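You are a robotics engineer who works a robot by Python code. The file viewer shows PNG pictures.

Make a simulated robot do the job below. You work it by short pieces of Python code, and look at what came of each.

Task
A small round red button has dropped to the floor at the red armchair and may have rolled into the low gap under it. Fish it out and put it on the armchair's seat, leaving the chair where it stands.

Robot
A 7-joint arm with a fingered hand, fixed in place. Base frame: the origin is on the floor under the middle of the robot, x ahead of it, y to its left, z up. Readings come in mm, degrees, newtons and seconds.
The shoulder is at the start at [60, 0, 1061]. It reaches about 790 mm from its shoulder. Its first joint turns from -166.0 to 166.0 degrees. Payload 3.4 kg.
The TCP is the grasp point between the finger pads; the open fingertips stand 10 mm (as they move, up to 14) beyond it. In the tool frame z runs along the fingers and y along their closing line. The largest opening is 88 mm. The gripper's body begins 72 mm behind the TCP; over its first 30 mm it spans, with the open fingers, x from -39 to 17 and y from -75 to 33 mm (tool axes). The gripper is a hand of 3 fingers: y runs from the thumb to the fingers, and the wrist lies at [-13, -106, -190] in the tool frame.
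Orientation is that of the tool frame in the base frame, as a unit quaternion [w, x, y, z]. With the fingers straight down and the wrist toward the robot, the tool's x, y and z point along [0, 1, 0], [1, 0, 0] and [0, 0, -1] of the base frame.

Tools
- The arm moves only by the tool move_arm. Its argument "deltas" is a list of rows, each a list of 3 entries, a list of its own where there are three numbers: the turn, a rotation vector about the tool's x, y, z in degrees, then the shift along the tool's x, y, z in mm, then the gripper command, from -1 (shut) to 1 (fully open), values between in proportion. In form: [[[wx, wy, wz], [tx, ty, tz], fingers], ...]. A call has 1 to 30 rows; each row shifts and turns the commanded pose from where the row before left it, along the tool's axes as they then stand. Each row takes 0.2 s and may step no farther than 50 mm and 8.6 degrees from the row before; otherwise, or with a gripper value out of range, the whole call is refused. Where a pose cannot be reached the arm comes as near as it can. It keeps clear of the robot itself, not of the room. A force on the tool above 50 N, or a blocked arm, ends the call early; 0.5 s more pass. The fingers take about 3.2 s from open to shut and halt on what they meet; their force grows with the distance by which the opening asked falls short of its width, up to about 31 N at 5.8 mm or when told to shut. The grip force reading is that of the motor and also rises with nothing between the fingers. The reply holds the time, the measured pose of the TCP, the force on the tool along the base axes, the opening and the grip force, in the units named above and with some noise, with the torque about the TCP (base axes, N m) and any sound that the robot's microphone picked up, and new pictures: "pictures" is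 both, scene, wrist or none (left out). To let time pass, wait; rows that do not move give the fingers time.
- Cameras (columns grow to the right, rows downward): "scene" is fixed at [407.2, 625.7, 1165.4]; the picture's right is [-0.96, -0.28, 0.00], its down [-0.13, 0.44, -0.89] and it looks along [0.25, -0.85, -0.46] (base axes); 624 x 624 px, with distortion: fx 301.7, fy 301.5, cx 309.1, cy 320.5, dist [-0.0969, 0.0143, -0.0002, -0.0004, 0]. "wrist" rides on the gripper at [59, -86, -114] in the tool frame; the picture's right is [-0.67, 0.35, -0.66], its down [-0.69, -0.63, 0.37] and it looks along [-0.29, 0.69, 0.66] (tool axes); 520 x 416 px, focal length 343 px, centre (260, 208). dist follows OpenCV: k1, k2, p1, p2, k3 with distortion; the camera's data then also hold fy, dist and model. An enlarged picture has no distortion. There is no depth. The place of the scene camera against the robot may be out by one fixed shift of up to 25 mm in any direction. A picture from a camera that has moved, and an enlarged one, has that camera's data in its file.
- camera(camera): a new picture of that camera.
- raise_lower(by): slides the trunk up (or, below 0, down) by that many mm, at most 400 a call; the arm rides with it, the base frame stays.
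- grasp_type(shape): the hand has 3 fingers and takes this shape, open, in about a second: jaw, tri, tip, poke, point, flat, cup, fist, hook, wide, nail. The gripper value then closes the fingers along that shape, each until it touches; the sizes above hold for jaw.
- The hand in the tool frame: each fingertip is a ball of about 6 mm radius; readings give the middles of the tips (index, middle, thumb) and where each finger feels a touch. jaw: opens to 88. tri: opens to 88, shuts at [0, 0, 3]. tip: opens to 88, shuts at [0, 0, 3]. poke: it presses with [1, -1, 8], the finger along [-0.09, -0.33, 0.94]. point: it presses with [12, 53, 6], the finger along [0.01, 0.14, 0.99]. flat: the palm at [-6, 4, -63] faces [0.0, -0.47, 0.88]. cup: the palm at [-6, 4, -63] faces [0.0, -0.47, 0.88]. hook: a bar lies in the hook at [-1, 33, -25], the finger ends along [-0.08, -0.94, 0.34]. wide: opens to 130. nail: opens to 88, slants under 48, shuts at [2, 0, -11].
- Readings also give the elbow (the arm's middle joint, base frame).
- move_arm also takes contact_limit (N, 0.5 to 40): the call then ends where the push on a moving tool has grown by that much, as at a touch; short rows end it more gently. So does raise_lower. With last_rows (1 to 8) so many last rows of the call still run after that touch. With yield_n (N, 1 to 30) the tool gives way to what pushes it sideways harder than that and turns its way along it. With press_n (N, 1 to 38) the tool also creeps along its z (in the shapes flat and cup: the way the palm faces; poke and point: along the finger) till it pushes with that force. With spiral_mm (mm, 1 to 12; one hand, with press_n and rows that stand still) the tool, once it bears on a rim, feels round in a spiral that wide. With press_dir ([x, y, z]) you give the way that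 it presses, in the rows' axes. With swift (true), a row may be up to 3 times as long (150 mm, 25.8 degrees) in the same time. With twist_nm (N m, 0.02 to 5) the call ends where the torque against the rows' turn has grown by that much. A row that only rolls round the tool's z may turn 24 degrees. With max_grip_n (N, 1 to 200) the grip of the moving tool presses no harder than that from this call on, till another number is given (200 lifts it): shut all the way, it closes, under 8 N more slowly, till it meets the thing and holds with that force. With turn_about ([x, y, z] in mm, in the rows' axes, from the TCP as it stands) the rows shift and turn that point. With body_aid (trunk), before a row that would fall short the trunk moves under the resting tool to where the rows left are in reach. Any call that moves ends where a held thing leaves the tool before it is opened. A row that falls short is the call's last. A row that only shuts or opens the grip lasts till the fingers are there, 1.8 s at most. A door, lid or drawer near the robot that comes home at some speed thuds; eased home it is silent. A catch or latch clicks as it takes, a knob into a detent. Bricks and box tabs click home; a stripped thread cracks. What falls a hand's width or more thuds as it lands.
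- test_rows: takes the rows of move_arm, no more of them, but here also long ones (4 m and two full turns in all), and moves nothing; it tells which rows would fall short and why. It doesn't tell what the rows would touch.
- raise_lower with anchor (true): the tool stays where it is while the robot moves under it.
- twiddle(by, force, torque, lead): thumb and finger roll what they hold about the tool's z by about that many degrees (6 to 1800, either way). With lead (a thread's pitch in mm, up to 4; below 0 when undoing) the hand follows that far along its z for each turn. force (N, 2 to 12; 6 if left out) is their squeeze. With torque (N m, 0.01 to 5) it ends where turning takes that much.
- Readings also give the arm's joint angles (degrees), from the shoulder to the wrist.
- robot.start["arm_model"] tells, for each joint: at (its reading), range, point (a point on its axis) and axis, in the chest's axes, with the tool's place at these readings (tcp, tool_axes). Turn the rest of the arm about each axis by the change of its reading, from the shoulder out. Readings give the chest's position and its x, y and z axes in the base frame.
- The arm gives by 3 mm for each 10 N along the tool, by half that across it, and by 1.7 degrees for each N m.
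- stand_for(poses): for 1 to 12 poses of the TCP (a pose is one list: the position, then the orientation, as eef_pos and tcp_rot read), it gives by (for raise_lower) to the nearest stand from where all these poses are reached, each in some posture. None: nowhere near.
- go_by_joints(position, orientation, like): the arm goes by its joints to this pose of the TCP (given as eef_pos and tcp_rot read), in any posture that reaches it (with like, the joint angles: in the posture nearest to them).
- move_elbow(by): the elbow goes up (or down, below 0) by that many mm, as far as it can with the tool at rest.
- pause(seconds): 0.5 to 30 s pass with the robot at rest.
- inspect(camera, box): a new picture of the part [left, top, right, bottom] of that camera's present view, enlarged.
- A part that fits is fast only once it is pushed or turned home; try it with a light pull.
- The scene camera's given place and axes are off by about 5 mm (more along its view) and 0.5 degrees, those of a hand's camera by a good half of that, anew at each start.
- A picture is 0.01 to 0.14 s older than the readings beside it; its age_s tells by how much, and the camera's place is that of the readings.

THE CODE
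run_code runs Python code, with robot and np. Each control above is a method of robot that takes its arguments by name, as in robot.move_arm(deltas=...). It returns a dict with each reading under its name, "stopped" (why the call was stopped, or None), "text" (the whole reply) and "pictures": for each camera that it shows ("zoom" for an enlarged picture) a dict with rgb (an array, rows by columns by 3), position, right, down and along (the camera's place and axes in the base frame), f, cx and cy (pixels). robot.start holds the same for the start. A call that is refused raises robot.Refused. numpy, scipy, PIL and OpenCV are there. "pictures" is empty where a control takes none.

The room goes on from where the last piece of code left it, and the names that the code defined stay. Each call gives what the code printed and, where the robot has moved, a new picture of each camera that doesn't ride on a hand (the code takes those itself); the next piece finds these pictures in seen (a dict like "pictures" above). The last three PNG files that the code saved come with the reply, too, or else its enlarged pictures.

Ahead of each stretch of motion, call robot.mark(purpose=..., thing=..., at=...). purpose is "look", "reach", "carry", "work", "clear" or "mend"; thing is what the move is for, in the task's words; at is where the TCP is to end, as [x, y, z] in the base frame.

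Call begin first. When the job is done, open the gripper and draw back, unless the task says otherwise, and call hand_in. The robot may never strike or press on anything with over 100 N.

Request:
begin()

```text
The code runs in /workdir/runs/start0.
clock: 0.0
eef_pos: [360.4, -292.8, 1098.6]
tcp_rot: [0.001, 0.707, 0.707, 0.0]
ft_force: [-0.7, 0.0, -0.1]
torque: [-0.01, 0.02, -0.02]
opening: 87.7
gripper_force: 0.0
shape: jaw
fingertips: [[4.8, 49.3, 1.5], [-9.5, 50.0, 2.8], [0.1, -50.7, 0.3]]
joint angles: [43.1, 4.0, -14.7, 98.0, 36.5, 61.7, -70.7]
elbow: [90.7, -41.3, 1319.6]
trunk travel left (down, up): [-534.0, 56.0]
chest position: [-0.4, 0.3, 1060.8]
chest axes: [[1.0, 0.0, 0.0006], [0.0, 1.0, -0.0001], [-0.0006, 0.0001, 1.0]]
at 0 s; pictures: scene
```

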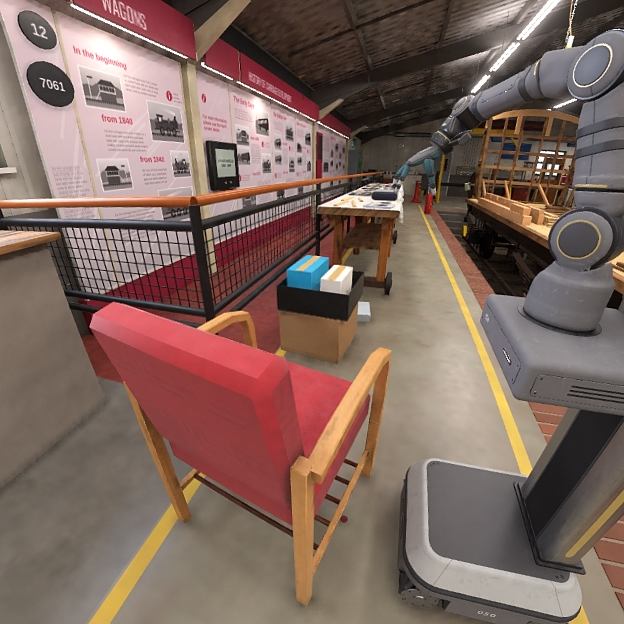

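```python
print({k:v for k,v in robot.start.items() if k not in('pictures','text')})
from PIL import Image
r=robot.inspect(camera='scene',box=[280,440,400,560])
Image.fromarray(r['pictures']['zoom']['rgb']).save('a.png')
print({k:v for k,v in r['pictures']['zoom'].items() if k!='rgb'})
r=robot.inspect(camera='scene',box=[120,300,440,620])
Image.fromarray(r['pictures']['zoom']['rgb']).save('b.png')
r=robot.camera(camera='wrist')
Image.fromarray(r['pictures']['wrist']['rgb']).save('c.png')
print({k:v for k,v in r['pictures']['wrist'].items() if k!='rgb'})
```

```text
{'stopped': None, 'clock': 0.0, 'eef_pos': [360.4, -292.8, 1098.6], 'tcp_rot': [0.001, 0.707, 0.707, 0.0], 'ft_force': [-0.7, 0.0, -0.1], 'torque': [-0.01, 0.02, -0.02], 'opening': 87.7, 'gripper_force': 0.0, 'shape': 'jaw', 'fingertips': [[4.8, 49.3, 1.5], [-9.5, 50.0, 2.8], [0.1, -50.7, 0.3]], 'joint angles': [43.1, 4.0, -14.7, 98.0, 36.5, 61.7, -70.7], 'elbow': [90.7, -41.3, 1319.6], 'trunk travel left (down, up)': [-534.0, 56.0], 'chest position': [-0.4, 0.3, 1060.8], 'chest axes': [[1.0, 0.0, 0.0006], [0.0, 1.0, -0.0001], [-0.0006, 0.0001, 1.0]], 'arm_model': {'at': [43.14, 3.95, -14.74, 97.97, 36.49, 61.66, -70.71], 'range': [[-164.0, 164.0], [-84.0, 118.0], [-147.0, 147.0], [2.0, 147.0], [-164.0, 164.0], [-115.0, 115.0], [-172.0, 172.0]], 'point': [[60.5, -0.1, -153.2], [60.6, -0.1, 0.3], [64.6, -3.8, 78.2], [92.0, -41.4, 257.8], [147.7, -129.5, 270.9], [257.1, -305.0, 227.7], [299.2, -305.0, 171.8]], 'axis': [[-0.0006, 0.0001, -1.0], [0.6838, 0.7297, -0.0003], [0.0509, -0.0472, 0.9976], [0.8465, 0.5321, -0.018], [0.5178, -0.8307, -0.2047], [0.7542, 0.3303, 0.5675], [0.6012, 0.0002, -0.7991]], 'slides': [False, False, False, False, False, False, False], 'tcp': [362.8, -292.3, 37.8], 'tool_axes': [[-0.0001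, 1.0, 0.0002], [1.0, 0.0001, -0.0008], [-0.0008, 0.0002, -1.0]]}}
{'position': array([ 407.2,  625.7, 1165.4]), 'right': array([-0.9591, -0.2829,  0.    ]), 'down': array([-0.1307,  0.443 , -0.887 ]), 'along': array([ 0.2509, -0.8507, -0.4619]), 'f': 1377.7, 'cx': 158.7, 'cy': -555.5, 'age_s': 0.074}
{'position': array([ 275.2, -233.5, 1213.5]), 'right': array([ 0.3463, -0.6709,  0.6557]), 'down': array([-0.6291, -0.6846, -0.3681]), 'along': array([ 0.6959, -0.2851, -0.6592]), 'f': 342.6, 'cx': 260.0, 'cy': 208.0, 'age_s': 0.048}
at 0 s; pictures: a.png, b.png, c.png
```

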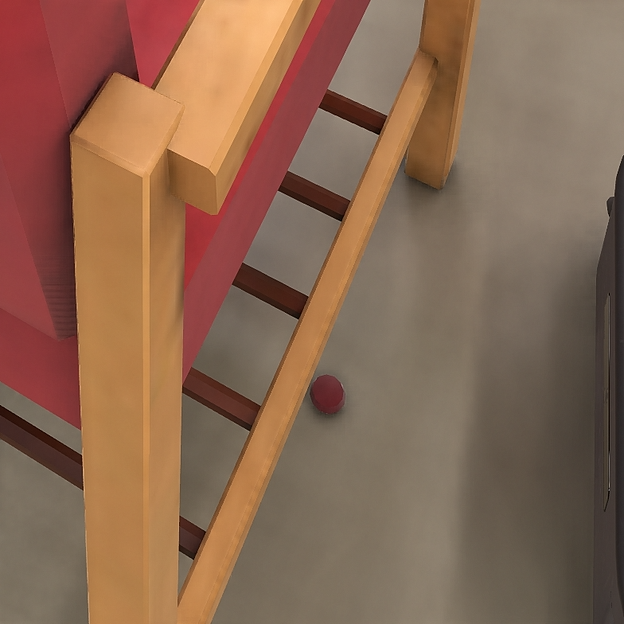

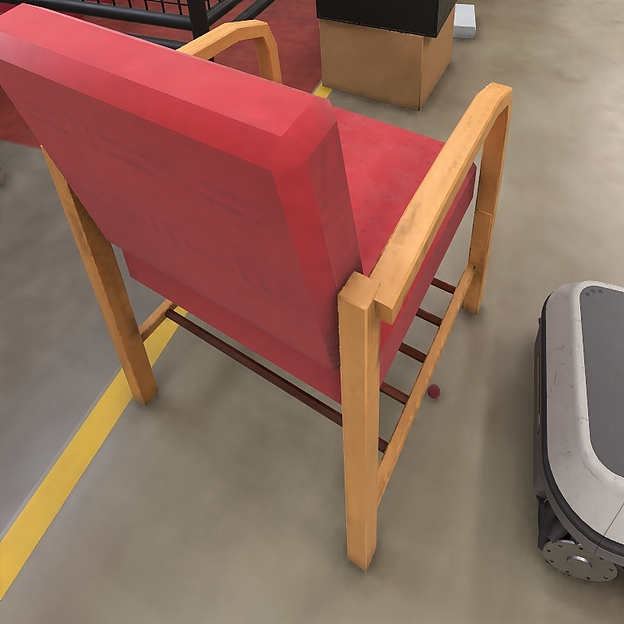

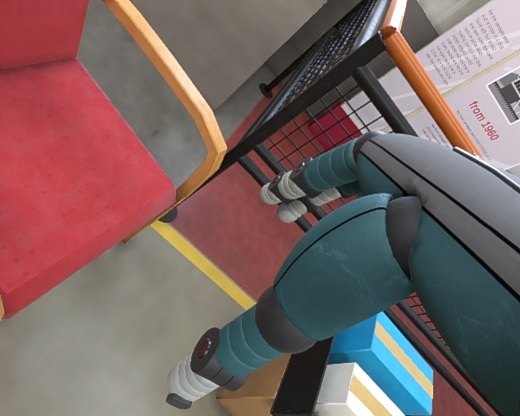

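```python
import cv2
from scipy.spatial.transform import Rotation as R
def ray(p,u,v):
    d=np.array(p['along'])+np.array(p['right'])*(u-p['cx'])/p['f']+np.array(p['down'])*(v-p['cy'])/p['f']
    return np.array(p['position'],float),d/np.linalg.norm(d)
def onz(p,u,v,z=0):
    o,d=ray(p,u,v); return o+d*(z-o[2])/d[2]
def proj(p,X):
    d=np.array(X,float)-p['position']; z=d@p['along']
    return np.array([p['cx']+p['f']*(d@p['right'])/z,p['cy']+p['f']*(d@p['down'])/z])
def zoom(cam,box,name):
    r=robot.inspect(camera=cam,box=box); p=r['pictures']['zoom']; Image.fromarray(p['rgb']).save(name); return p
np.set_printoptions(precision=1,suppress=True)
pa=zoom('scene',[280,440,400,560],'x.png')
pb=zoom('scene',[120,300,440,620],'x.png')
print('button',onz(pa,327,394,0),onz(pa,327,394,6),onz(pa,327,394,12))
print('front near leg',onz(pa,440,191),onz(pa,406,174),onz(pa,452,165))
print('rear near leg',onz(pb,365,571),onz(pb,347,559),onz(pb,376,551))
print('rear far leg',onz(pb,145,405),onz(pb,157,391),onz(pb,133,398))
p1=zoom('scene',[324,499,364,539],'a.png')
p2=zoom('scene',[270,320,430,480],'b.png')
p3=zoom('scene',[370,420,600,624],'c.png')
```

```text
button [454.6  -4.1   0. ] [454.4  -0.8   6. ] [454.1   2.4  12. ]
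front near leg [ 387.7 -200.8    0. ] [ 419.1 -208.6    0. ] [ 380.  -229.4    0. ]
rear near leg [513.3 298.9   0. ] [546.2 293.6   0. ] [502.7 270.5  -0. ]
rear far leg [1020.9  190.4    0. ] [1014.3  160.4    0. ] [1053.7  186.2    0. ]
at 0 s; pictures: a.png, b.png, c.png
```

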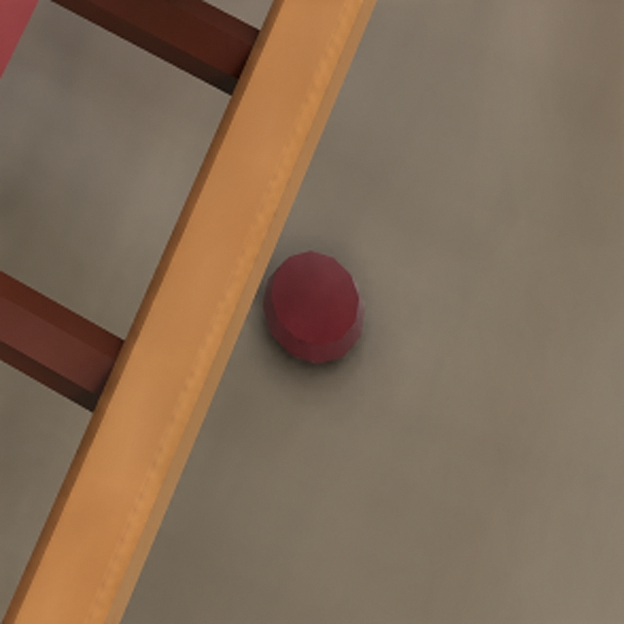

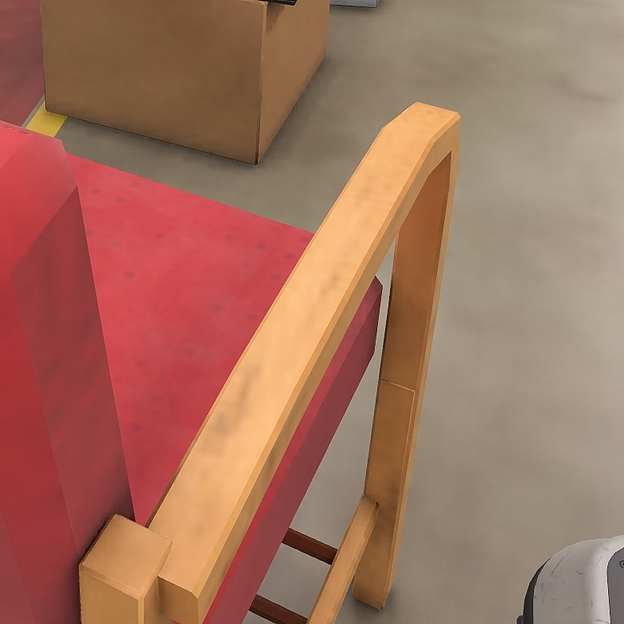

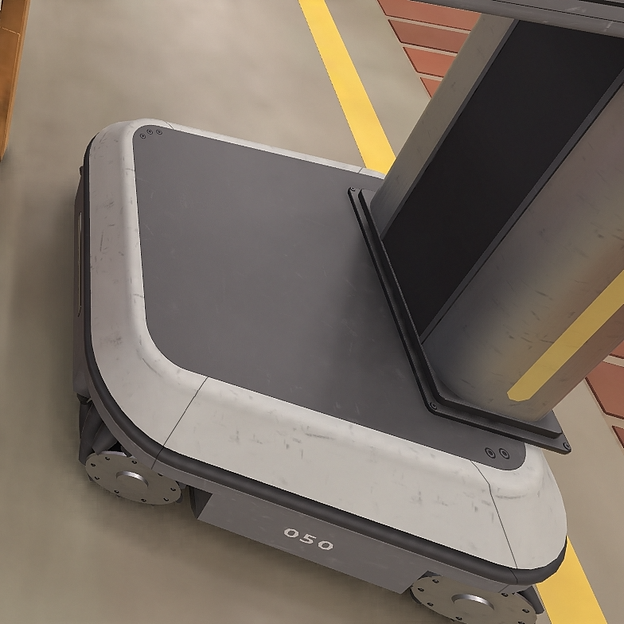

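```python
pl1=zoom('scene',[350,440,390,480],'a.png')
pl2=zoom('scene',[285,555,335,605],'b.png')
pl3=zoom('scene',[160,480,210,530],'c.png')
for p in (p1,pl1,pl2,pl3): print(p['f'],p['cx'],p['cy'],p['rgb'].shape)
```

```text
3911.0 -165.7 -2388.5 (624, 624, 3)
3911.0 -501.8 -1549.3 (624, 624, 3)
2999.0 300.7 -2481.5 (624, 624, 3)
3141.6 1683.2 -1727.9 (624, 624, 3)
at 0 s; pictures: a.png, b.png, c.png
```

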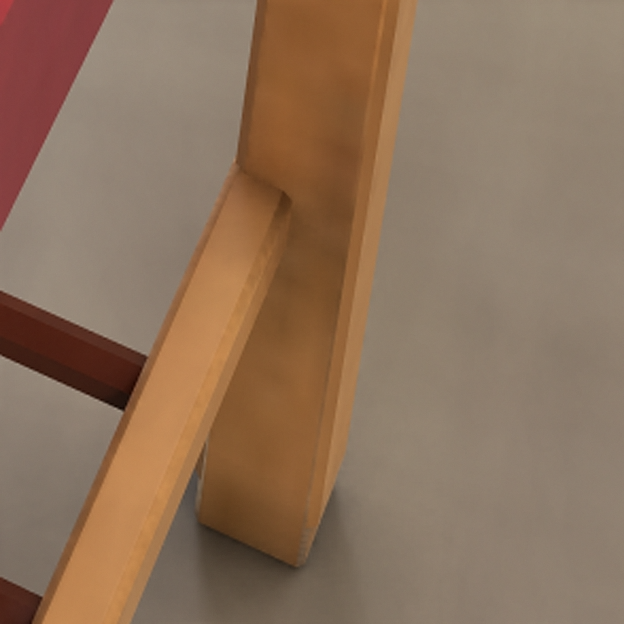

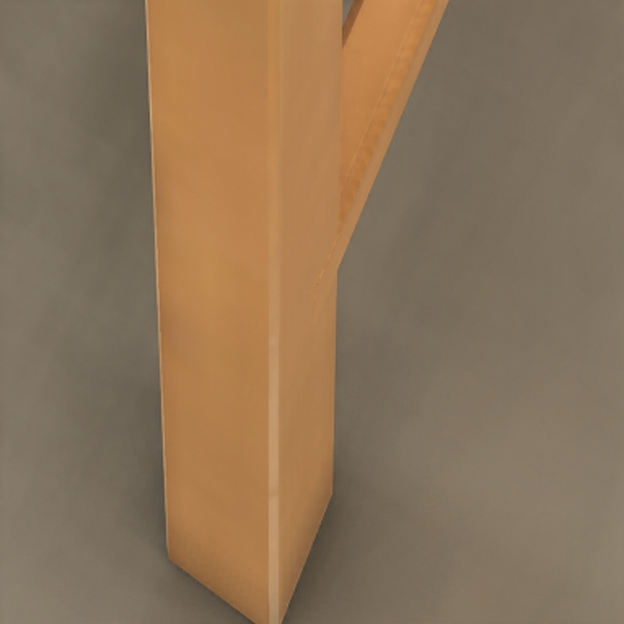

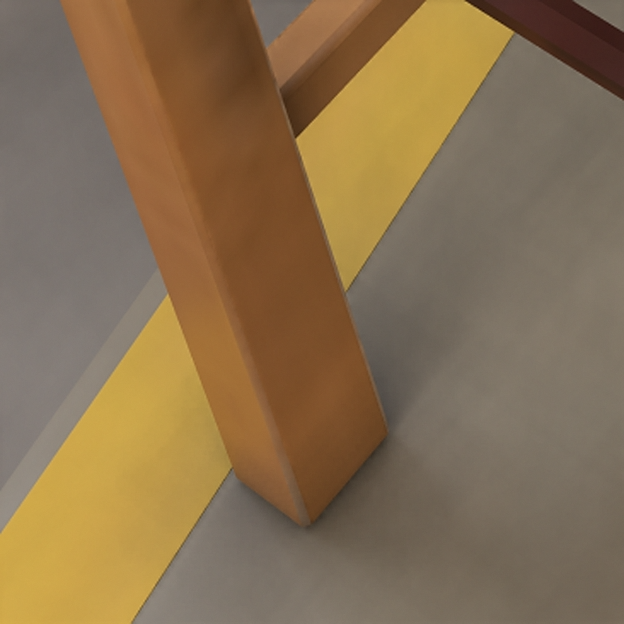

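```python
A=onz(pl1,302,567);B=onz(pl1,199,522);print('front leg rear face',A,B)
C=onz(pl2,274,628);D=onz(pl2,169,557);E=onz(pl2,332,492);print('rear',C,D,E)
F=onz(pl3,307,527);G=onz(pl3,388,433);H=onz(pl3,235,477);print('far',F,G,H)
v=(F-D);v/=np.linalg.norm(v);u=np.array([-v[1],v[0],0]);print(v*100,u*100,np.degrees(np.arctan2(v[1],v[0])))
def onplane(p,uu,vv,P0,n):
    o,d=ray(p,uu,vv);return o+d*((P0-o)@n)/(d@n)
btn=onz(p1,313,300,8)
print('btn',btn)
def ch(X): 
    d=np.array(X)-[btn[0],btn[1],0];return np.array([d@v,d@u,d[2]])
for n,X in zip('ABCDEFGH',(A,B,C,D,E,F,G,H)):print(n,ch(X))
for px in [(238,166),(283,192),(291,201),(289,228)]:
    print('rail at front leg',ch(onplane(pl1,*px,A,u)))
print('leg edge up',ch(onplane(pl1,392,0,A,u)),ch(onplane(pl1,265,0,A,u)))
for px in [(281,88),(297,137)]:
    print('far rail',ch(onplane(pl3,*px,F,v)))
for z in (130,150,170,190):
    print(z,[ch(onz(p1,*px,z)) for px in [(275,0),(0,605),(355,0),(90,624),(377,0),(118,624)]])
# button
for z in (0,4,8,12):
    print(z,[ch(onz(p1,*px,z)) for px in [(311,251),(316,346),(268,300),(358,297),(318,364),(264,312),(364,315)]])
```

```text
front leg rear face [ 386.2 -202.2    0. ] [ 419.5 -208.4    0. ]
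rear [511.7 297.7   0. ] [544.8 292.1   0. ] [503.9 265.6   0. ]
far [1019.6  192.     0. ] [1012.1  158.9    0. ] [1053.4  185.8    0. ]
[ 97.8 -20.6   0. ] [20.6 97.8  0. ] -11.906437792904061
btn [454.4  -1.6   8. ]
A [ -25.3 -210.4    0. ]
B [   8.5 -209.5    0. ]
C [ -5.6 304.7   0. ]
D [ 27.9 306.    0. ]
E [ -6.7 271.7   0. ]
F [513.1 306.    0. ]
G [512.6 272.1   0. ]
H [547.5 306.9   0. ]
rail at front leg [  10.8 -210.4  164.1]
rail at front leg [  -3.5 -210.4  161.2]
rail at front leg [  -6.2 -210.4  158.8]
rail at front leg [  -6.7 -210.4  147.2]
leg edge up [ -26.8 -210.4  255.7] [   9.1 -210.4  236. ]
far rail [513.1 269.5 188.6]
far rail [513.1 269.6 163.2]
130 [array([ 18.3,  -0.4, 130. ]), array([ 20.4, 159.7, 130. ]), array([ -0.3, -10.4, 130. ]), array([  0.4, 153.3, 130. ]), array([ -5.4, -13.1, 130. ]), array([ -5.3, 150.2, 130. ])]
150 [array([ 14.6,  11.3, 150. ]), array([ 16.6, 168.3, 150. ]), array([ -3.6,   1.5, 150. ]), array([ -3., 162., 150.]), array([ -8.7,  -1.2, 150. ]), array([ -8.6, 159. , 150. ])]
170 [array([ 10.8,  23. , 170. ]), array([ 12.8, 176.9, 170. ]), array([ -7. ,  13.3, 170. ]), array([ -6.4, 170.7, 170. ]), array([-11.9,  10.7, 170. ]), array([-11.9, 167.7, 170. ])]
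190 [array([  7.1,  34.7, 190. ]), array([  9. , 185.4, 190. ]), array([-10.4,  25.2, 190. ]), array([ -9.8, 179.4, 190. ]), array([-15.2,  22.6, 190. ]), array([-15.2, 176.5, 190. ])]
0 [array([  6.6, -15.9,   0. ]), array([-4. ,  6.4,  0. ]), array([12.2,  1.8,  0. ]), array([ -9.5, -10.8,   0. ]), array([-6.2, 10.4, -0. ]), array([12. ,  5.2,  0. ]), array([-12.7,  -7.3,   0. ])]
4 [array([  6. , -13.8,   4. ]), array([-4.6,  8.5,  4. ]), array([11.6,  3.8,  4. ]), array([-10.1,  -8.7,   4. ]), array([-6.8, 12.5,  4. ]), array([11.4,  7.2,  4. ]), array([-13.3,  -5.2,   4. ])]
8 [array([  5.3, -11.6,   8. ]), array([-5.2, 10.5,  8. ]), array([10.9,  5.9,  8. ]), array([-10.7,  -6.6,   8. ]), array([-7.4, 14.5,  8. ]), array([10.7,  9.3,  8. ]), array([-13.8,  -3.1,   8. ])]
12 [array([ 4.7, -9.5, 12. ]), array([-5.8, 12.6, 12. ]), array([10.3,  8. , 12. ]), array([-11.2,  -4.5,  12. ]), array([-8. , 16.6, 12. ]), array([10.1, 11.3, 12. ]), array([-14.4,  -1. ,  12. ])]
at 0 s; pictures: none, as the robot has not moved
```

```python
ph=zoom('scene',[385,85,505,205],'a.png')
parm=zoom('scene',[380,10,624,254],'b.png')
pc=zoom('scene',[424,200,624,440],'c.png')
print(ph['f'],ph['cx'],ph['cy'])
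for X in ([360.4,-292.8,1098.6],[257,-305,1288.5],[299.2,-305,1232.6],[275.2,-233.5,1213.5],[90.7,-41.3,1319.6]): print(X,proj(ph,X),proj(parm,X))
```

```text
1308.1 -328.7 1135.4
[360.4, -292.8, 1098.6] [169.3 577.3] [ 88.3 496.8]
[257, -305, 1288.5] [435.6 193.8] [213.9 315.9]
[299.2, -305, 1232.6] [325.5 319.1] [162. 375.]
[275.2, -233.5, 1213.5] [387.1 349.2] [191.  389.2]
[90.7, -41.3, 1319.6] [1216.3  -91.4] [582.1 181.3]
at 0 s; pictures: a.png, b.png, c.png
```

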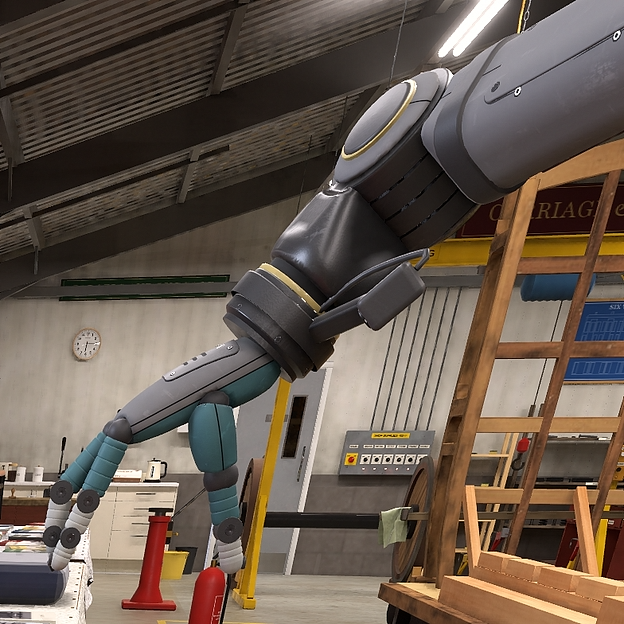

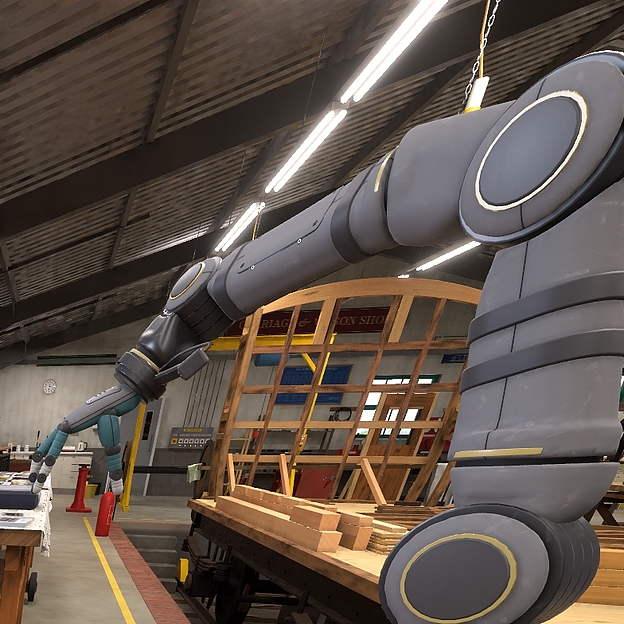

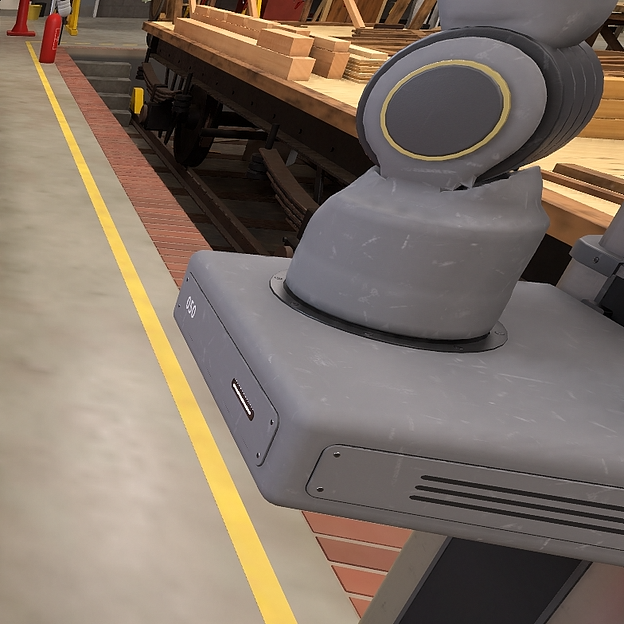

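```python
pf=zoom('scene',[390,155,440,205],'a.png')
def Rq(q): return R.from_quat([q[1],q[2],q[3],q[0]])
def qof(Rm):
    q=Rm.as_quat();return [q[3],q[0],q[1],q[2]]
s=robot.start
T0=np.array(s['eef_pos']);R0=Rq(s['tcp_rot'])
tips0=[T0+R0.apply(t) for t in s['fingertips']]
for t in tips0: print(t,proj(pf,t))
def shifted(p,sh):
    q=dict(p);q['position']=np.array(p['position'])+sh;return q
sh=np.array([-14,0,-13.])
q=shifted(ph,sh)
for px in [(44,535),(50,490),(105,425),(165,375),(238,338),(223,320),(235,290),(262,264),(275,240),(320,190),(345,130),(400,78),(445,68),(478,205),(430,250),(335,350),(295,381),(243,555),(238,470),(235,410)]:
    X=onplane(q,*px,np.array([0,-303,0]),np.array([0,1,0]));print(px,R0.inv().apply(X-T0))
for px in [(360,300),(375,330),(425,290),(408,262),(430,252)]:
    X=onplane(q,*px,np.array([0,-233,0]),np.array([0,1,0]));print('cam',px,R0.inv().apply(X-T0))
q=shifted(p3,sh)
for z in (100,150,200,250):
    print(z,[onz(q,*px,z)[:2] for px in [(84,200),(86,350),(160,475),(480,590),(170,122),(360,165),(207,377),(133,160),(147,320)]])
print('wheel',onz(q,135,505,0),onz(q,130,478,50))
```

```text
[ 409.7 -288.  1097.2] [147.6 508.4]
[ 410.4 -302.3 1095.9] [144.6 509.2]
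[ 309.7 -292.7 1098.2] [592.5 512. ]
(44, 535) [-10.2  63.6  -8.9]
(50, 490) [-10.2  63.3 -34.1]
(105, 425) [-10.3  35.9 -69.3]
(165, 375) [-10.3   6.1 -94.8]
(238, 338) [ -10.4  -30.5 -112.7]
(223, 320) [ -10.4  -20.8 -121.6]
(235, 290) [ -10.4  -24.5 -136. ]
(262, 264) [ -10.4  -36.4 -147.9]
(275, 240) [ -10.4  -40.9 -158.9]
(320, 190) [ -10.5  -59.2 -180.8]
(345, 130) [ -10.5  -66.  -206.6]
(400, 78) [ -10.5  -87.7 -227.3]
(445, 68) [ -10.5 -108.1 -230.2]
(478, 205) [ -10.4 -138.5 -171.1]
(430, 250) [ -10.4 -120.2 -151.8]
(335, 350) [ -10.3  -82.9 -106. ]
(295, 381) [-10.3 -65.1 -91. ]
(243, 555) [-10.2 -54.7   0.3]
(238, 470) [-10.3 -43.2 -45.6]
(235, 410) [-10.3 -35.6 -76.7]
cam (360, 300) [  59.6  -81.2 -124. ]
cam (375, 330) [  59.6  -91.3 -110.7]
cam (425, 290) [  59.6 -110.5 -127.6]
cam (408, 262) [  59.6  -99.8 -139.7]
cam (430, 252) [  59.6 -108.9 -143.6]
100 [array([238.7, -95.7]), array([236.1, 113.9]), array([153.3, 217.3]), array([-160.6,  217.3]), array([  90.8, -286.5]), array([-207.3, -289.3]), array([ 85.8, 100.2]), array([ 159. , -190.6]), array([155.2,  53.9])]
150 [array([246.1, -61.4]), array([243.5, 138.3]), array([164.7, 236.7]), array([-134.3,  236.7]), array([ 105.1, -243.1]), array([-178.8, -245.8]), array([100.4, 125.2]), array([ 170.1, -151.8]), array([166.5,  81.1])]
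200 [array([253.4, -27.1]), array([251. , 162.6]), array([176.1, 256.1]), array([-108. ,  256.1]), array([ 119.5, -199.8]), array([-150.3, -202.3]), array([115. , 150.1]), array([ 181.3, -113. ]), array([177.8, 108.2])]
250 [array([260.7,   7.1]), array([258.5, 186.9]), array([187.5, 275.5]), array([-81.7, 275.5]), array([ 133.9, -156.5]), array([-121.7, -158.8]), array([129.6, 175.1]), array([192.4, -74.2]), array([189.1, 135.4])]
wheel [163.  216.7   0. ] [177.3 211.2  50. ]
at 0 s; pictures: a.png
```

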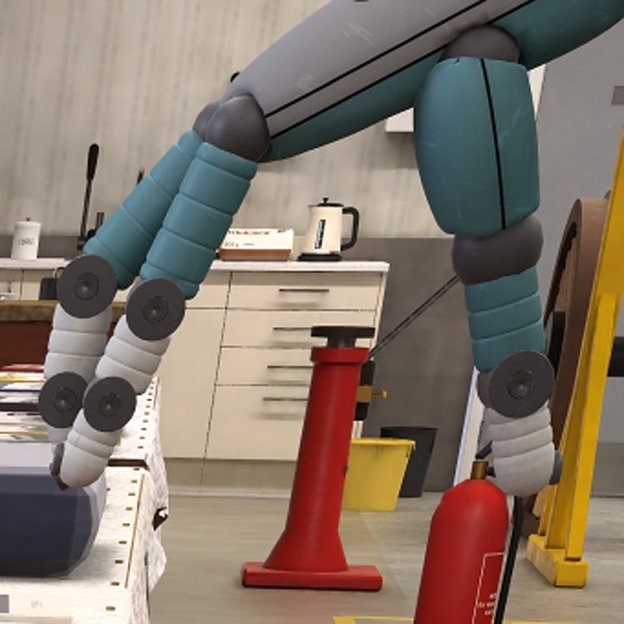

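```python
sh=np.array([-15.3,0,-10.3])
pw0=robot.camera(camera='wrist')['pictures']['wrist']
pw0z=zoom('wrist',[0,0,330,330],'a.png')
ps=zoom('scene',[170,280,400,510],'b.png')
q=shifted(p2,sh)
btn=onz(shifted(p1,sh),313,300,8);print(btn)
def chw(vv,uu,z): return np.array([btn[0],btn[1],0])+v*vv+u*uu+np.array([0,0,z])
A=onz(shifted(pl1,sh),302,567);print(ch(A))
C=onz(shifted(pl2,sh),274,628);print(ch(C))
for px in [(459,113),(458,150),(433,145),(200,598),(203,622),(416,392)]:
    print('armrest outer',px,ch(onplane(q,*px,A,v)), ch(onplane(q,*px,A,u)))
for px in [(80,562),(148,588)]:
    print('rear post top',ch(onplane(q,*px,C,u)))
am=s['arm_model']
def fk(j,trunk_z,full=False):
    Rm=R.identity();t=np.zeros(3);pts=[];Rs=[]
    for i in range(7):
        p=np.array(am['point'][i]);a=np.array(am['axis'][i]);a=a/np.linalg.norm(a)
        pts.append(Rm.apply(p)+t)
        Ri=R.from_rotvec(a*np.radians(j[i]-am['at'][i]))
        t=t+Rm.apply(p-Ri.apply(p));Rm=Rm*Ri
    off=np.array([-0.4,0.3,trunk_z])
    tcp=Rm.apply(am['tcp'])+t+off
    Rt=Rm*R.from_matrix(np.array(am['tool_axes']).T)
    return (tcp,Rt,np.array(pts)+off)
print(fk([0]*7,0)[2],fk([0]*7,0)[0])
```

```text
[438.6   4.    8. ]
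[ -25.  -208.6    0. ]
[ -5.5 301.9   0. ]
armrest outer (459, 113) [ -25.  -220.5  637.7] [ -27.2 -208.6  645.2]
armrest outer (458, 150) [ -25.  -241.6  587.1] [ -30.9 -208.6  609.5]
armrest outer (433, 145) [ -25.  -133.9  658.3] [  -9.8 -208.6  607.6]
armrest outer (200, 598) [-25.  271.3 633.8] [ 193.3 -208.6 -130.3]
armrest outer (203, 622) [-25.  266.7 608.8] [ 188.2 -208.6 -173.3]
armrest outer (416, 392) [ -25.  -215.2  321.1] [ -26.2 -208.6  327.9]
rear post top [ 25.  301.9 665.5]
rear post top [-12.3 301.9 671.4]
[[  60.1    0.2 -153.2]
 [  60.2    0.2    0.3]
 [  60.3    0.2   78.4]
 [  94.6    0.1  260.7]
 [  60.5    0.2  360.1]
 [  60.6    0.2  571.3]
 [  60.7    0.2  641.3]] [ 90.5  12.9 786.6]
at 0 s; pictures: a.png, b.png
```

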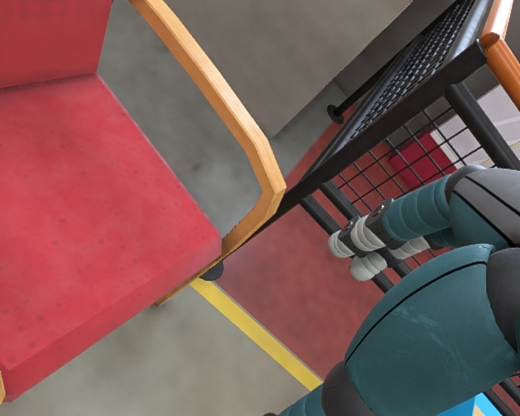

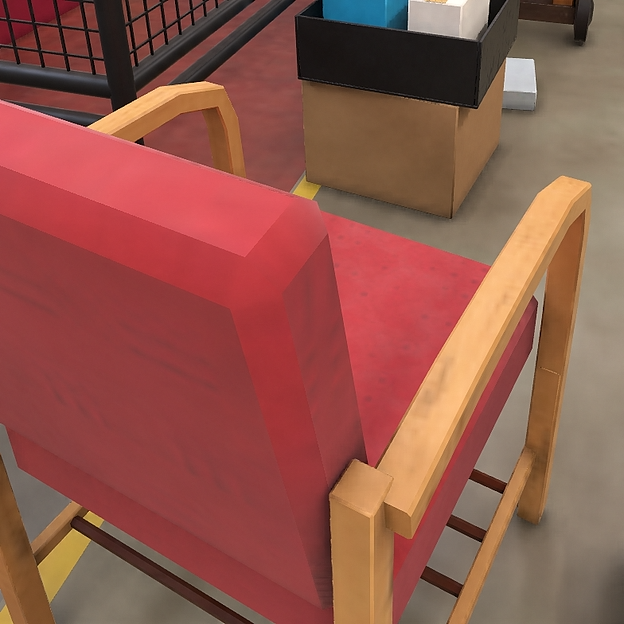

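```python
q=shifted(p2,sh)
o,d1=ray(q,65,152);_,d2=ray(q,313,233);n=np.cross(d1,d2)
for px in [(221,238),(120,296),(10,365),(222,257),(8,400)]:
    print('seat front',ch(onplane(pw0z,*px,o,n)))
for z in (400,430,460): print(z,[ch(onz(pw0z,*px,z)) for px in [(98,73),(0,89),(221,238)]], [ch(onz(q,*px,z)) for px in [(382,285),(376,276)]])
for px in [(382,285),(376,350),(247,624)]: print('seat side',[ch(onplane(q,*px,chw(vv,0,0),v)) for vv in (0,10,20)])
qs=shifted(ps,sh)
for px in [(328,236),(282,293),(366,462),(318,203)]: print('back side',[ch(onplane(qs,*px,chw(vv,0,0),v)) for vv in (10,20,30)])

from scipy.optimize import least_squares
lo=np.array(am['range'])[:,0];hi=np.array(am['range'])[:,1]
def ik(P,Rt,tz,j0,w=0.02):
    def f(j):
        t,Rr,_=fk(j,tz);return np.r_[t-P,np.degrees((Rr*Rt.inv()).as_rotvec())*3,w*(j-j0)]
    r=least_squares(f,np.clip(j0,lo+.1,hi-.1),bounds=(lo,hi));return r.x,np.linalg.norm(r.fun[:6])
def Rtool(yaw,tilt=0):
    Rb=R.from_matrix(np.array([[0,1,0],[1,0,0],[0,0,-1]]).T)
    return R.from_euler('z',yaw,degrees=True)*R.from_euler('y',-tilt,degrees=True)*Rb
j0=np.array(s['joint angles'])
for yaw in (-12,-30,10):
  for tz in (560,620):
    for g in ([0,110,0,60,0,-30,-90],[0,110,0,60,0,-30,90],[20,110,-40,60,130,40,-150],[-20,110,40,60,-130,40,0]):
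        j,e=ik(chw(0,0,4),Rtool(yaw),tz,np.array(g,float));t,Rr,pts=fk(j,tz)
        print(yaw,tz,j,round(e,1),'elbow',ch(pts[3]),'wrist',ch(pts[5]))
print(robot.stand_for(poses=[list(chw(0,0,4))+qof(Rtool(-12)),list(chw(-55,0,70))+qof(Rtool(-12)),list(chw(-85,0,150))+qof(Rtool(-12))])['text'])
```

```text
seat front [ 491.2 -215.9  469.9]
seat front [ 235.5 -205.   478.6]
seat front [  53.7 -203.6  479.5]
seat front [ 484.2 -249.5  441.5]
seat front [  31.5 -240.3  448.6]
400 [array([555.4, 239.4, 400. ]), array([346.7, 241.1, 400. ]), array([ 547.7, -211.2,  400. ])] [array([  29.8, -255.8,  400. ]), array([  39.1, -265.5,  400. ])]
430 [array([530.8, 220.7, 430. ]), array([329.8, 222.4, 430. ]), array([ 523.4, -213.2,  430. ])] [array([  21.7, -221.8,  430. ]), array([  30.7, -231.2,  430. ])]
460 [array([506.2, 202.1, 460. ]), array([312.9, 203.7, 460. ]), array([ 499.2, -215.2,  460. ])] [array([  13.6, -187.9,  460. ]), array([  22.2, -196.8,  460. ])]
seat side [array([  -0. , -130.7,  510.5]), array([  10. , -172.7,  473.5]), array([  20. , -214.6,  436.4])]
seat side [array([   0., -138.,  431.]), array([  10. , -180.4,  389.4]), array([  20. , -222.7,  347.8])]
seat side [array([ -0. , 136.9, 416.8]), array([ 10. , 110.4, 374.4]), array([ 20. ,  83.9, 332. ])]
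back side [array([ 10. , 315.2, 901.2]), array([ 20. , 299.8, 887.4]), array([ 30. , 284.4, 873.6])]
back side [array([ 10. , 359. , 895.2]), array([ 20. , 346. , 881.1]), array([ 30., 333., 867.])]
back side [array([ 10. , 276.8, 677.4]), array([ 20. , 259.3, 651.5]), array([ 30. , 241.8, 625.5])]
back side [array([ 10. , 323.4, 927.6]), array([ 20. , 308.5, 915.2]), array([ 30. , 293.5, 902.9])]
-12 560 [ 36.1 105.1  29.8  89.    7.8 -47.1 -47.4] 0.0 elbow [-140.3 -166.1  463.7] wrist [-105.9  -12.5  193.8]
-12 560 [-41.2 104.8 -29.5  89.    9.  -33.   57.4] 0.0 elbow [-209.4  103.3  465. ] wrist [-105.8  -12.5  193.8]
-12 560 [-60.9 118.  -46.   87.6 164.   29.1 -69.5] 16.4 elbow [-281.5  119.9  417. ] wrist [-86.9  -2.3 205.2]
-12 560 [   2.6   94.6    5.    88.7 -164.    41.3  172. ] 3.3 elbow [-116.6  -37.1  505.2] wrist [-105.3   -7.7  194.3]
-12 620 [ 32.  117.4  29.5  70.7   3.6 -41.3 -44.9] 0.0 elbow [-159.7 -140.8  473.6] wrist [-105.9  -12.5  193.8]
-12 620 [-38.7 118.  -30.4  70.7  17.  -27.7  53.5] 0.0 elbow [-219.1   74.2  471.8] wrist [-105.8  -12.6  193.9]
-12 620 [-40.5 118.  -38.1  69.1 164.   21.3 -89.8] 27.9 elbow [-220.3   77.5  474.1] wrist [-70.1  -8.5 214. ]
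-12 620 [   1.4  108.9    4.3   70.5 -164.    37.3  172. ] 2.6 elbow [-138.6  -36.4  503.6] wrist [-105.4   -8.7  194.1]
-30 560 [ 32.4 107.5  33.5  86.6  20.9 -57.  -41.8] 0.0 elbow [-138.4 -148.1  454.5] wrist [-104.5   20.8  193.8]
-30 560 [-51.4 107.8 -33.9  86.6  17.4 -16.7  75.9] 0.0 elbow [-245.   123.3  453.5] wrist [-104.5   20.8  193.9]
-30 560 [-65.2 118.  -43.7  86.5 164.   16.1 -51.7] 1.1 elbow [-297.7  125.7  416.1] wrist [-103.4   21.6  194.6]
-30 560 [  40.1  112.8   39.1   86.6 -164.    59.4  129.6] 0.1 elbow [-156.9 -171.3  434.6] wrist [-104.4   20.9  193.9]
-30 620 [ 24.7 118.   30.9  68.   20.4 -49.5 -38.1] 0.0 elbow [-155.  -112.5  471.9] wrist [-104.5   20.8  193.8]
-30 620 [-43.2 118.  -30.9  68.   44.1 -14.5  45.8] 0.1 elbow [-231.5   85.4  472. ] wrist [-104.5   20.7  193.9]
-30 620 [-46.9 118.  -37.7  68.6 164.    6.5 -68.5] 21.1 elbow [-239.2   93.1  474. ] wrist [-81.4  27.  212.5]
-30 620 [  24.7  118.    30.9   68.  -159.6   49.5  141.8] 0.0 elbow [-155.  -112.6  471.9] wrist [-104.4   20.9  193.9]
10 560 [ 43.1 104.6  29.5  88.   -9.1 -31.9 -57.1] 0.0 elbow [-151.7 -194.   465.6] wrist [-93.5 -51.2 193.8]
10 560 [-33.7 105.6 -30.8  87.9  -8.7 -46.9  48.6] 0.0 elbow [-187.    79.4  461.9] wrist [-93.4 -51.3 193.8]
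10 560 [  -0.3   94.8   -5.2   87.7  164.    40.6 -172. ] 2.0 elbow [-118.   -30.7  504.4] wrist [-92.  -53.7 193.9]
10 560 [  62.5  118.    46.2   86.4 -164.    28.3   69.4] 15.1 elbow [-211.5 -235.   417. ] wrist [-73.4 -53.1 203.7]
10 620 [ 40.7 118.   30.6  69.5 -17.3 -26.5 -53.1] 0.0 elbow [-171.8 -170.5  471.8] wrist [-93.5 -51.2 193.8]
10 620 [-29.4 117.9 -30.6  69.5  -4.5 -40.9  46.1] 0.0 elbow [-195.6   47.7  472.1] wrist [-93.4 -51.3 193.8]
10 620 [   0.9  109.1   -4.5   69.3  164.    36.5 -172. ] 1.3 elbow [-138.5  -39.6  502.6] wrist [-92.5 -52.8 193.8]
10 620 [  42.2  118.    38.1   67.9 -164.    20.5   89.6] 26.9 elbow [-171.3 -173.1  474.1] wrist [-60.3 -41.4 213.4]
by: None
at 0 s; pictures: scene
```

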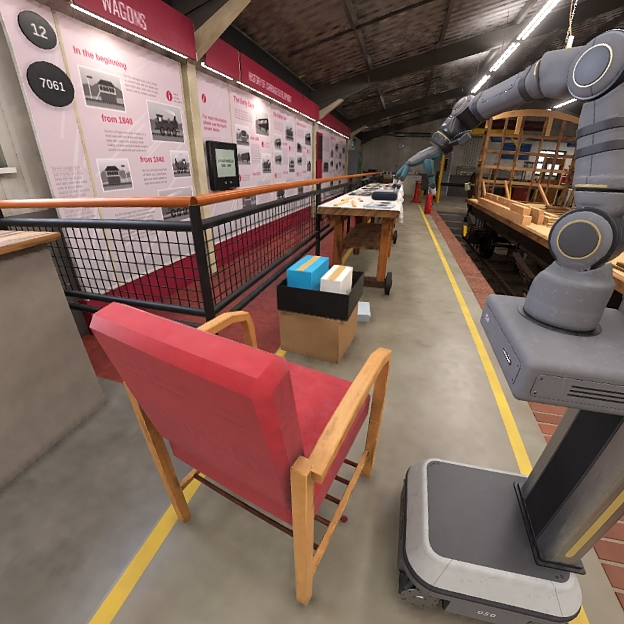

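```python
def sf(*poses):
    r=robot.stand_for(poses=[[float(x) for x in list(P)+qof(Rt)] for P,Rt in poses]);return r.get('by')
for yaw in (-12,-35,-55,15,35):
  for tilt in (0,-10,10):
    print(yaw,tilt,[sf((chw(*c),Rtool(yaw,tilt))) for c in [(0,0,4),(-20,0,35),(-55,0,70),(-70,0,110),(-70,0,150),(-85,0,250)]])
```

```text
-12 0 [-500.0, -500.0, None, -400.0, -400.0, -200.0]
-12 -10 [-500.0, -500.0, -400.0, -400.0, -400.0, -200.0]
-12 10 [-500.0, None, None, None, -400.0, -300.0]
-35 0 [-500.0, -500.0, -500.0, -400.0, -400.0, -300.0]
-35 -10 [-500.0, -500.0, -500.0, -400.0, -400.0, -300.0]
-35 10 [-500.0, -500.0, None, None, -400.0, -300.0]
-55 0 [-500.0, -500.0, -500.0, -400.0, -400.0, -300.0]
-55 -10 [-500.0, -500.0, -500.0, -400.0, -400.0, -300.0]
-55 10 [-500.0, -500.0, -500.0, -400.0, -400.0, -300.0]
15 0 [-500.0, -500.0, -400.0, None, -400.0, -300.0]
15 -10 [-500.0, -500.0, -500.0, -400.0, -400.0, -300.0]
15 10 [-500.0, -500.0, None, None, None, -300.0]
35 0 [-500.0, -500.0, -500.0, None, -400.0, -300.0]
35 -10 [-500.0, -500.0, -500.0, -400.0, -400.0, -300.0]
35 10 [-500.0, -500.0, None, None, None, -300.0]
at 0 s; pictures: scene
```

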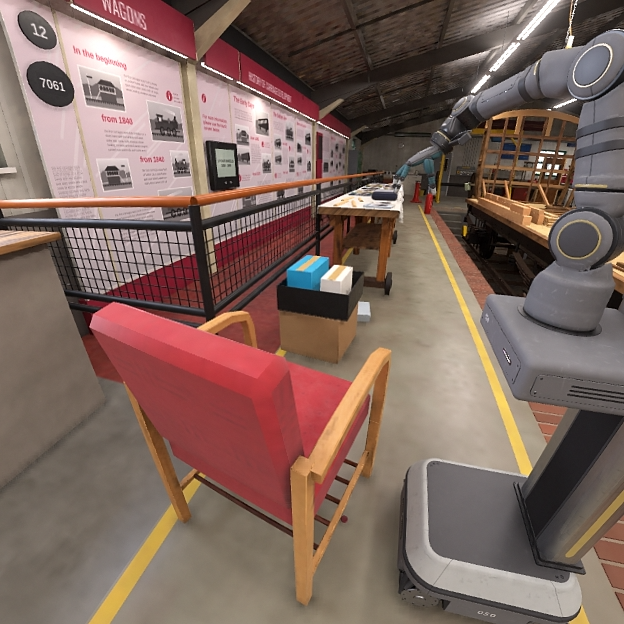

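```python
boxes={'rail':([-9,-210,143],[14,275,190]),'seat':([5,-250,340],[520,260,480]),'arm':([-32,-245,600],[20,305,672]),
'fleg':([-28,-245,0],[12,-207,640]),'rleg':([-12,268,0],[30,305,672]),'back':([10,195,450],[520,360,930]),'arm2':([505,-245,600],[570,305,672])}
def handpts(op=88):
    h=op/2+6
    L=[(-2,h,2,13),(-2,h+2,-25,16),(-2,0.5*(h+28),-48,18),(-4,28,-65,18),(-8,0,-85,20),(-8,-25,-98,20),(0,-h,0,8),(0,-h+3,-25,9),(0,-32,-55,13),(62,-88,-119,20),(66,-102,-130,20)]
    c=np.array([-13,-106,-190.]);a=np.array([0,.6,.8]);b=np.array([0,.8,-.6])
    for d,rr in ((105,39),(85,39),(70,33),(45,36)):
        for t in np.arange(0,6.28,0.4):
            L.append((*(c+a*d+rr*(np.cos(t)*b+np.sin(t)*np.array([1,0,0]))),1))
    L.append((*c,47))
    return np.array(L,float)
def chs(X):
    d=np.array(X)-[btn[0],btn[1],0];return np.c_[d@v,d@u,d[:,2]]
def clear(j,tz,op=88,skip=()):
    t,Rt,pts=fk(j,tz);H=handpts(op)
    P=[np.c_[t+Rt.apply(H[:,:3]),H[:,3]]]
    k=np.linspace(0,1,12)[:,None]
    P.append(np.c_[pts[3]*(1-k)+pts[5]*k,np.interp(k,[0,.3,.5,1],[72,62,48,42])]);P.append(np.c_[pts[1]*(1-k)+pts[3]*k,65+0*k])
    P=np.vstack(P);X=chs(P[:,:3]);out=[]
    for n,(a,b) in boxes.items():
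        if n in skip: continue
        d=np.linalg.norm(np.maximum(0,np.maximum(np.array(a)-X,X-np.array(b))),axis=1)-P[:,3];out.append((round(d.min()),n,int(d.argmin())))
    return min(out)
Rg=Rtool(-38)
for c in [(-85,0,720),(-90,-20,700),(-95,0,680),(-75,0,760)]:
  for g in ([0,80,0,135,40,-60,-20],[15,80,15,135,40,-60,-30]):
    j,e=ik(chw(*c),Rg,1060.8,np.array(g,float));print(c,j,round(e,1),sf((chw(*c),Rg)),'elbow',ch(fk(j,1060.8)[2][3]))
    print('  ',min(clear(j0+(j-j0)*k,1060.8) for k in np.linspace(0,1,30)),min(clear(j,tz) for tz in np.linspace(1060,580,30)))
for k in np.linspace(0,1,8):print(ch(fk(j0+(j-j0)*k,1060.8)[0]))
for c in [(-85,0,240),(-75,0,150),(-68,0,110),(-50,0,70),(-12,0,32),(0,0,20),(0,0,4),(0,0,-5)]:
    j,e=ik(chw(*c),Rg,590,j);print(c,j,round(e,1),clear(j,590,40),sf((chw(*c),Rg)))
```

```text
(-85, 0, 720) [  4.4  48.   20.6 139.7  53.7 -52.4  -7.3] 0.0 0.0 elbow [-157.8  -41.8 1211.4]
   (34, 'arm', 0) (-9, 'arm', 1)
(-85, 0, 720) [ 22.4  55.5  34.7 139.7  50.8 -63.5 -17.3] 0.0 0.0 elbow [-139.2 -104.8 1185.3]
   (32, 'arm', 0) (-9, 'arm', 1)
(-90, -20, 700) [  6.9  53.   18.  139.5  46.  -55.   -3.5] 0.0 0.0 elbow [-143.5  -51.5 1191.5]
   (14, 'arm', 0) (-4, 'arm', 1)
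(-90, -20, 700) [ 23.8  59.4  30.2 139.5  43.7 -64.5 -14.5] 0.0 0.0 elbow [-131.8 -114.3 1168.1]
   (12, 'arm', 0) (-4, 'arm', 1)
(-95, 0, 680) [  4.8  59.3  20.  135.4  48.  -58.3  -3.4] 0.0 0.0 elbow [-132.4  -40.6 1166.3]
   (-4, 'arm', 0) (1, 'arm', 1)
(-95, 0, 680) [ 20.3  65.8  30.7 135.4  44.4 -67.9 -13.6] 0.0 0.0 elbow [-119.9 -101.1 1140.7]
   (-7, 'arm', 0) (1, 'arm', 1)
(-75, 0, 760) [  2.5  36.1  19.6 142.6  61.2 -45.  -13.2] 0.0 0.0 elbow [-194.1  -41.1 1252.3]
   (73, 'arm', 0) (-16, 'arm', 1)
(-75, 0, 760) [ 24.2  44.   38.5 142.6  58.9 -57.2 -22.1] 0.0 0.0 elbow [-169.3 -103.7 1229.7]
   (73, 'arm', 0) (-16, 'arm', 1)
[ -13.3 -304.7 1098. ]
[  42.1 -263.5 1028.6]
[  73.3 -212.2  958.9]
[  79.3 -156.9  893.6]
[  61.9 -103.8  837.4]
[ 25.6 -58.1 794.5]
[-22.7 -23.  768.2]
[-75.  -0. 760.]
(-85, 0, 240) [ 20.1  56.8  32.3 138.5  49.8 -63.1 -15.5] 0.0 (38, 'arm', 76) -300.0
(-75, 0, 150) [ 15.4  76.4  24.1 122.5  40.1 -64.6 -12. ] 0.0 (5, 'arm', 76) -400.0
(-68, 0, 110) [ 13.8  84.2  21.8 113.7  37.6 -63.2 -11.7] 0.0 (5, 'arm', 76) -400.0
(-50, 0, 70) [ 12.4  91.7  20.2 102.3  36.6 -59.4 -13.4] 0.0 (1, 'rail', 3) -500.0
(-12, 0, 32) [ 11.   99.   19.2  86.5  38.4 -52.1 -18.7] 0.0 (7, 'rail', 4) -500.0
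(0, 0, 20) [ 10.4 101.7  19.1  80.8  39.4 -49.7 -20.8] 0.0 (2, 'rail', 12) -500.0
(0, 0, 4) [  9.6 105.3  18.9  76.   39.4 -48.5 -21.2] 0.0 (11, 'rail', 12) -500.0
(0, 0, -5) [  9.1 107.4  18.8  73.1  39.4 -47.7 -21.6] 0.0 (13, 'rail', 28) -500.0
at 0 s; pictures: scene
```

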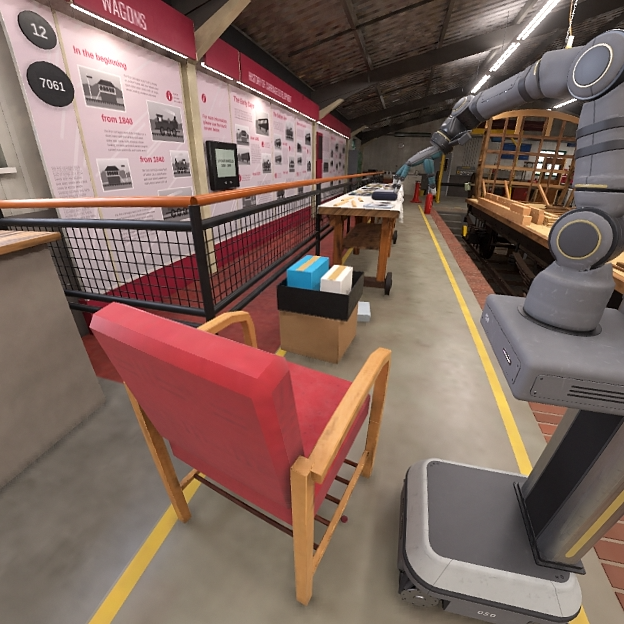

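```python
Rg=Rtool(-38)
for c in [(-105,20,740),(-105,40,720),(-110,30,700),(-115,40,640),(-115,40,600)]:
  for g in ([-25,60,-5,135,60,-40,-10],[-35,60,-15,135,60,-40,0]):
    j,e=ik(chw(*c),Rg,1060.8,np.array(g,float));print(c,j,round(e,1),sf((chw(*c),Rg)),'elbow',ch(fk(j,1060.8)[2][3]),'wrist',fk(j,1060.8)[2][5])
    print('  ',min(clear(j0+(j-j0)*k,1060.8) for k in np.linspace(0,1,30)),min(clear(j,tz) for tz in np.linspace(1060,580,30)))
j=np.array([-25,60,-5,135,60,-40,-10.])
for c in [(-90,20,240),(-85,20,150),(-80,20,110),(-60,15,65),(-25,8,30),(-5,0,16),(0,0,4),(0,0,-5)]:
    j,e=ik(chw(*c),Rg,570,j);print(c,j,round(e,1),clear(j,570,40),clear(j,570,40,('rail',)),sf((chw(*c),Rg)))
```

```text
(-105, 20, 740) [-25.5  39.1   2.2 143.   63.5 -39.2   2.1] 0.0 0.0 elbow [-218.4   35.1 1241.4] wrist [248.8 100.4 929.8]
   (56, 'arm', 0) (11, 'arm', 1)
(-105, 20, 740) [-36.8  39.5  -7.6 143.   63.2 -33.5   6.9] 0.0 0.0 elbow [-239.5   59.4 1240.4] wrist [248.8 100.4 929.8]
   (55, 'arm', 0) (11, 'arm', 1)
(-105, 40, 720) [-27.1  44.9   4.  138.   66.2 -40.7   2.4] 0.0 0.0 elbow [-209.3   51.  1221.4] wrist [252.9 120.  909.8]
   (37, 'arm', 0) (11, 'arm', 1)
(-105, 40, 720) [-38.1  45.   -5.3 138.   66.7 -34.5   6.8] 0.0 0.0 elbow [-233.1   75.6 1221.1] wrist [252.9 120.  909.8]
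   (36, 'arm', 0) (11, 'arm', 1)
(-110, 30, 700) [-25.3  50.1   4.4 137.2  60.5 -43.3   7.7] 0.0 0.0 elbow [-194.4   54.4 1201.7] wrist [246.  111.2 889.8]
   (18, 'arm', 0) (16, 'arm', 1)
(-110, 30, 700) [-35.7  50.1  -3.9 137.2  60.6 -37.3  13. ] 0.0 0.0 elbow [-218.3   80.4 1201.9] wrist [246.  111.2 889.8]
   (18, 'arm', 0) (16, 'arm', 1)
(-115, 40, 640) [-25.7  65.2   5.7 127.1  57.6 -47.4  12.2] 0.0 0.0 elbow [-173.    73.9 1139.4] wrist [243.2 122.  829.8]
   (-13, 'arm', 0) (21, 'arm', 1)
(-115, 40, 640) [-35.   64.8  -1.  127.1  58.6 -41.2  17.8] 0.0 0.0 elbow [-198.   100.5 1140.8] wrist [243.1 122.  829.8]
   (-13, 'arm', 0) (21, 'arm', 1)
(-115, 40, 600) [-25.5  74.4   5.6 119.6  55.4 -48.7  13.9] 0.0 0.0 elbow [-164.9   78.6 1098.2] wrist [243.2 122.  789.8]
   (-18, 'arm', 2) (21, 'arm', 1)
(-115, 40, 600) [-34.2  74.   -0.4 119.6  57.  -42.6  19.5] 0.0 0.0 elbow [-189.1  105.1 1099.7] wrist [243.2 122.  789.8]
   (-18, 'arm', 2) (21, 'arm', 1)
(-90, 20, 240) [-24.1  41.9   1.2 139.6  61.8 -38.4   1.6] 0.0 (62, 'seat', 3) (62, 'seat', 3) -300.0
(-85, 20, 150) [-22.3  64.5   1.8 125.6  52.4 -43.9  11.6] 0.0 (35, 'rail', 2) (60, 'arm', 76) -400.0
(-80, 20, 110) [-21.9  73.5   1.5 117.6  50.8 -44.5  12.8] 0.0 (30, 'rail', 3) (50, 'arm', 76) -400.0
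(-60, 15, 65) [-20.5  83.2  -0.1 105.9  49.5 -42.3  11.7] 0.0 (13, 'rail', 3) (48, 'arm', 76) -500.0
(-25, 8, 30) [-18.4  90.9  -2.5  92.8  50.4 -37.2   7.5] 0.0 (14, 'rail', 4) (60, 'arm', 76) -500.0
(-5, 0, 16) [-16.9  94.4  -4.1  86.2  51.  -34.1   5.2] 0.0 (7, 'rail', 12) (67, 'arm', 76) -500.0
(0, 0, 4) [-16.7  97.3  -4.5  82.   52.4 -33.    3.6] 0.0 (11, 'rail', 12) (75, 'seat', 79) -500.0
(0, 0, -5) [-16.7  99.4  -4.5  79.3  53.1 -32.7   2.8] 0.0 (13, 'rail', 28) (77, 'seat', 79) -500.0
at 0 s; pictures: scene
```

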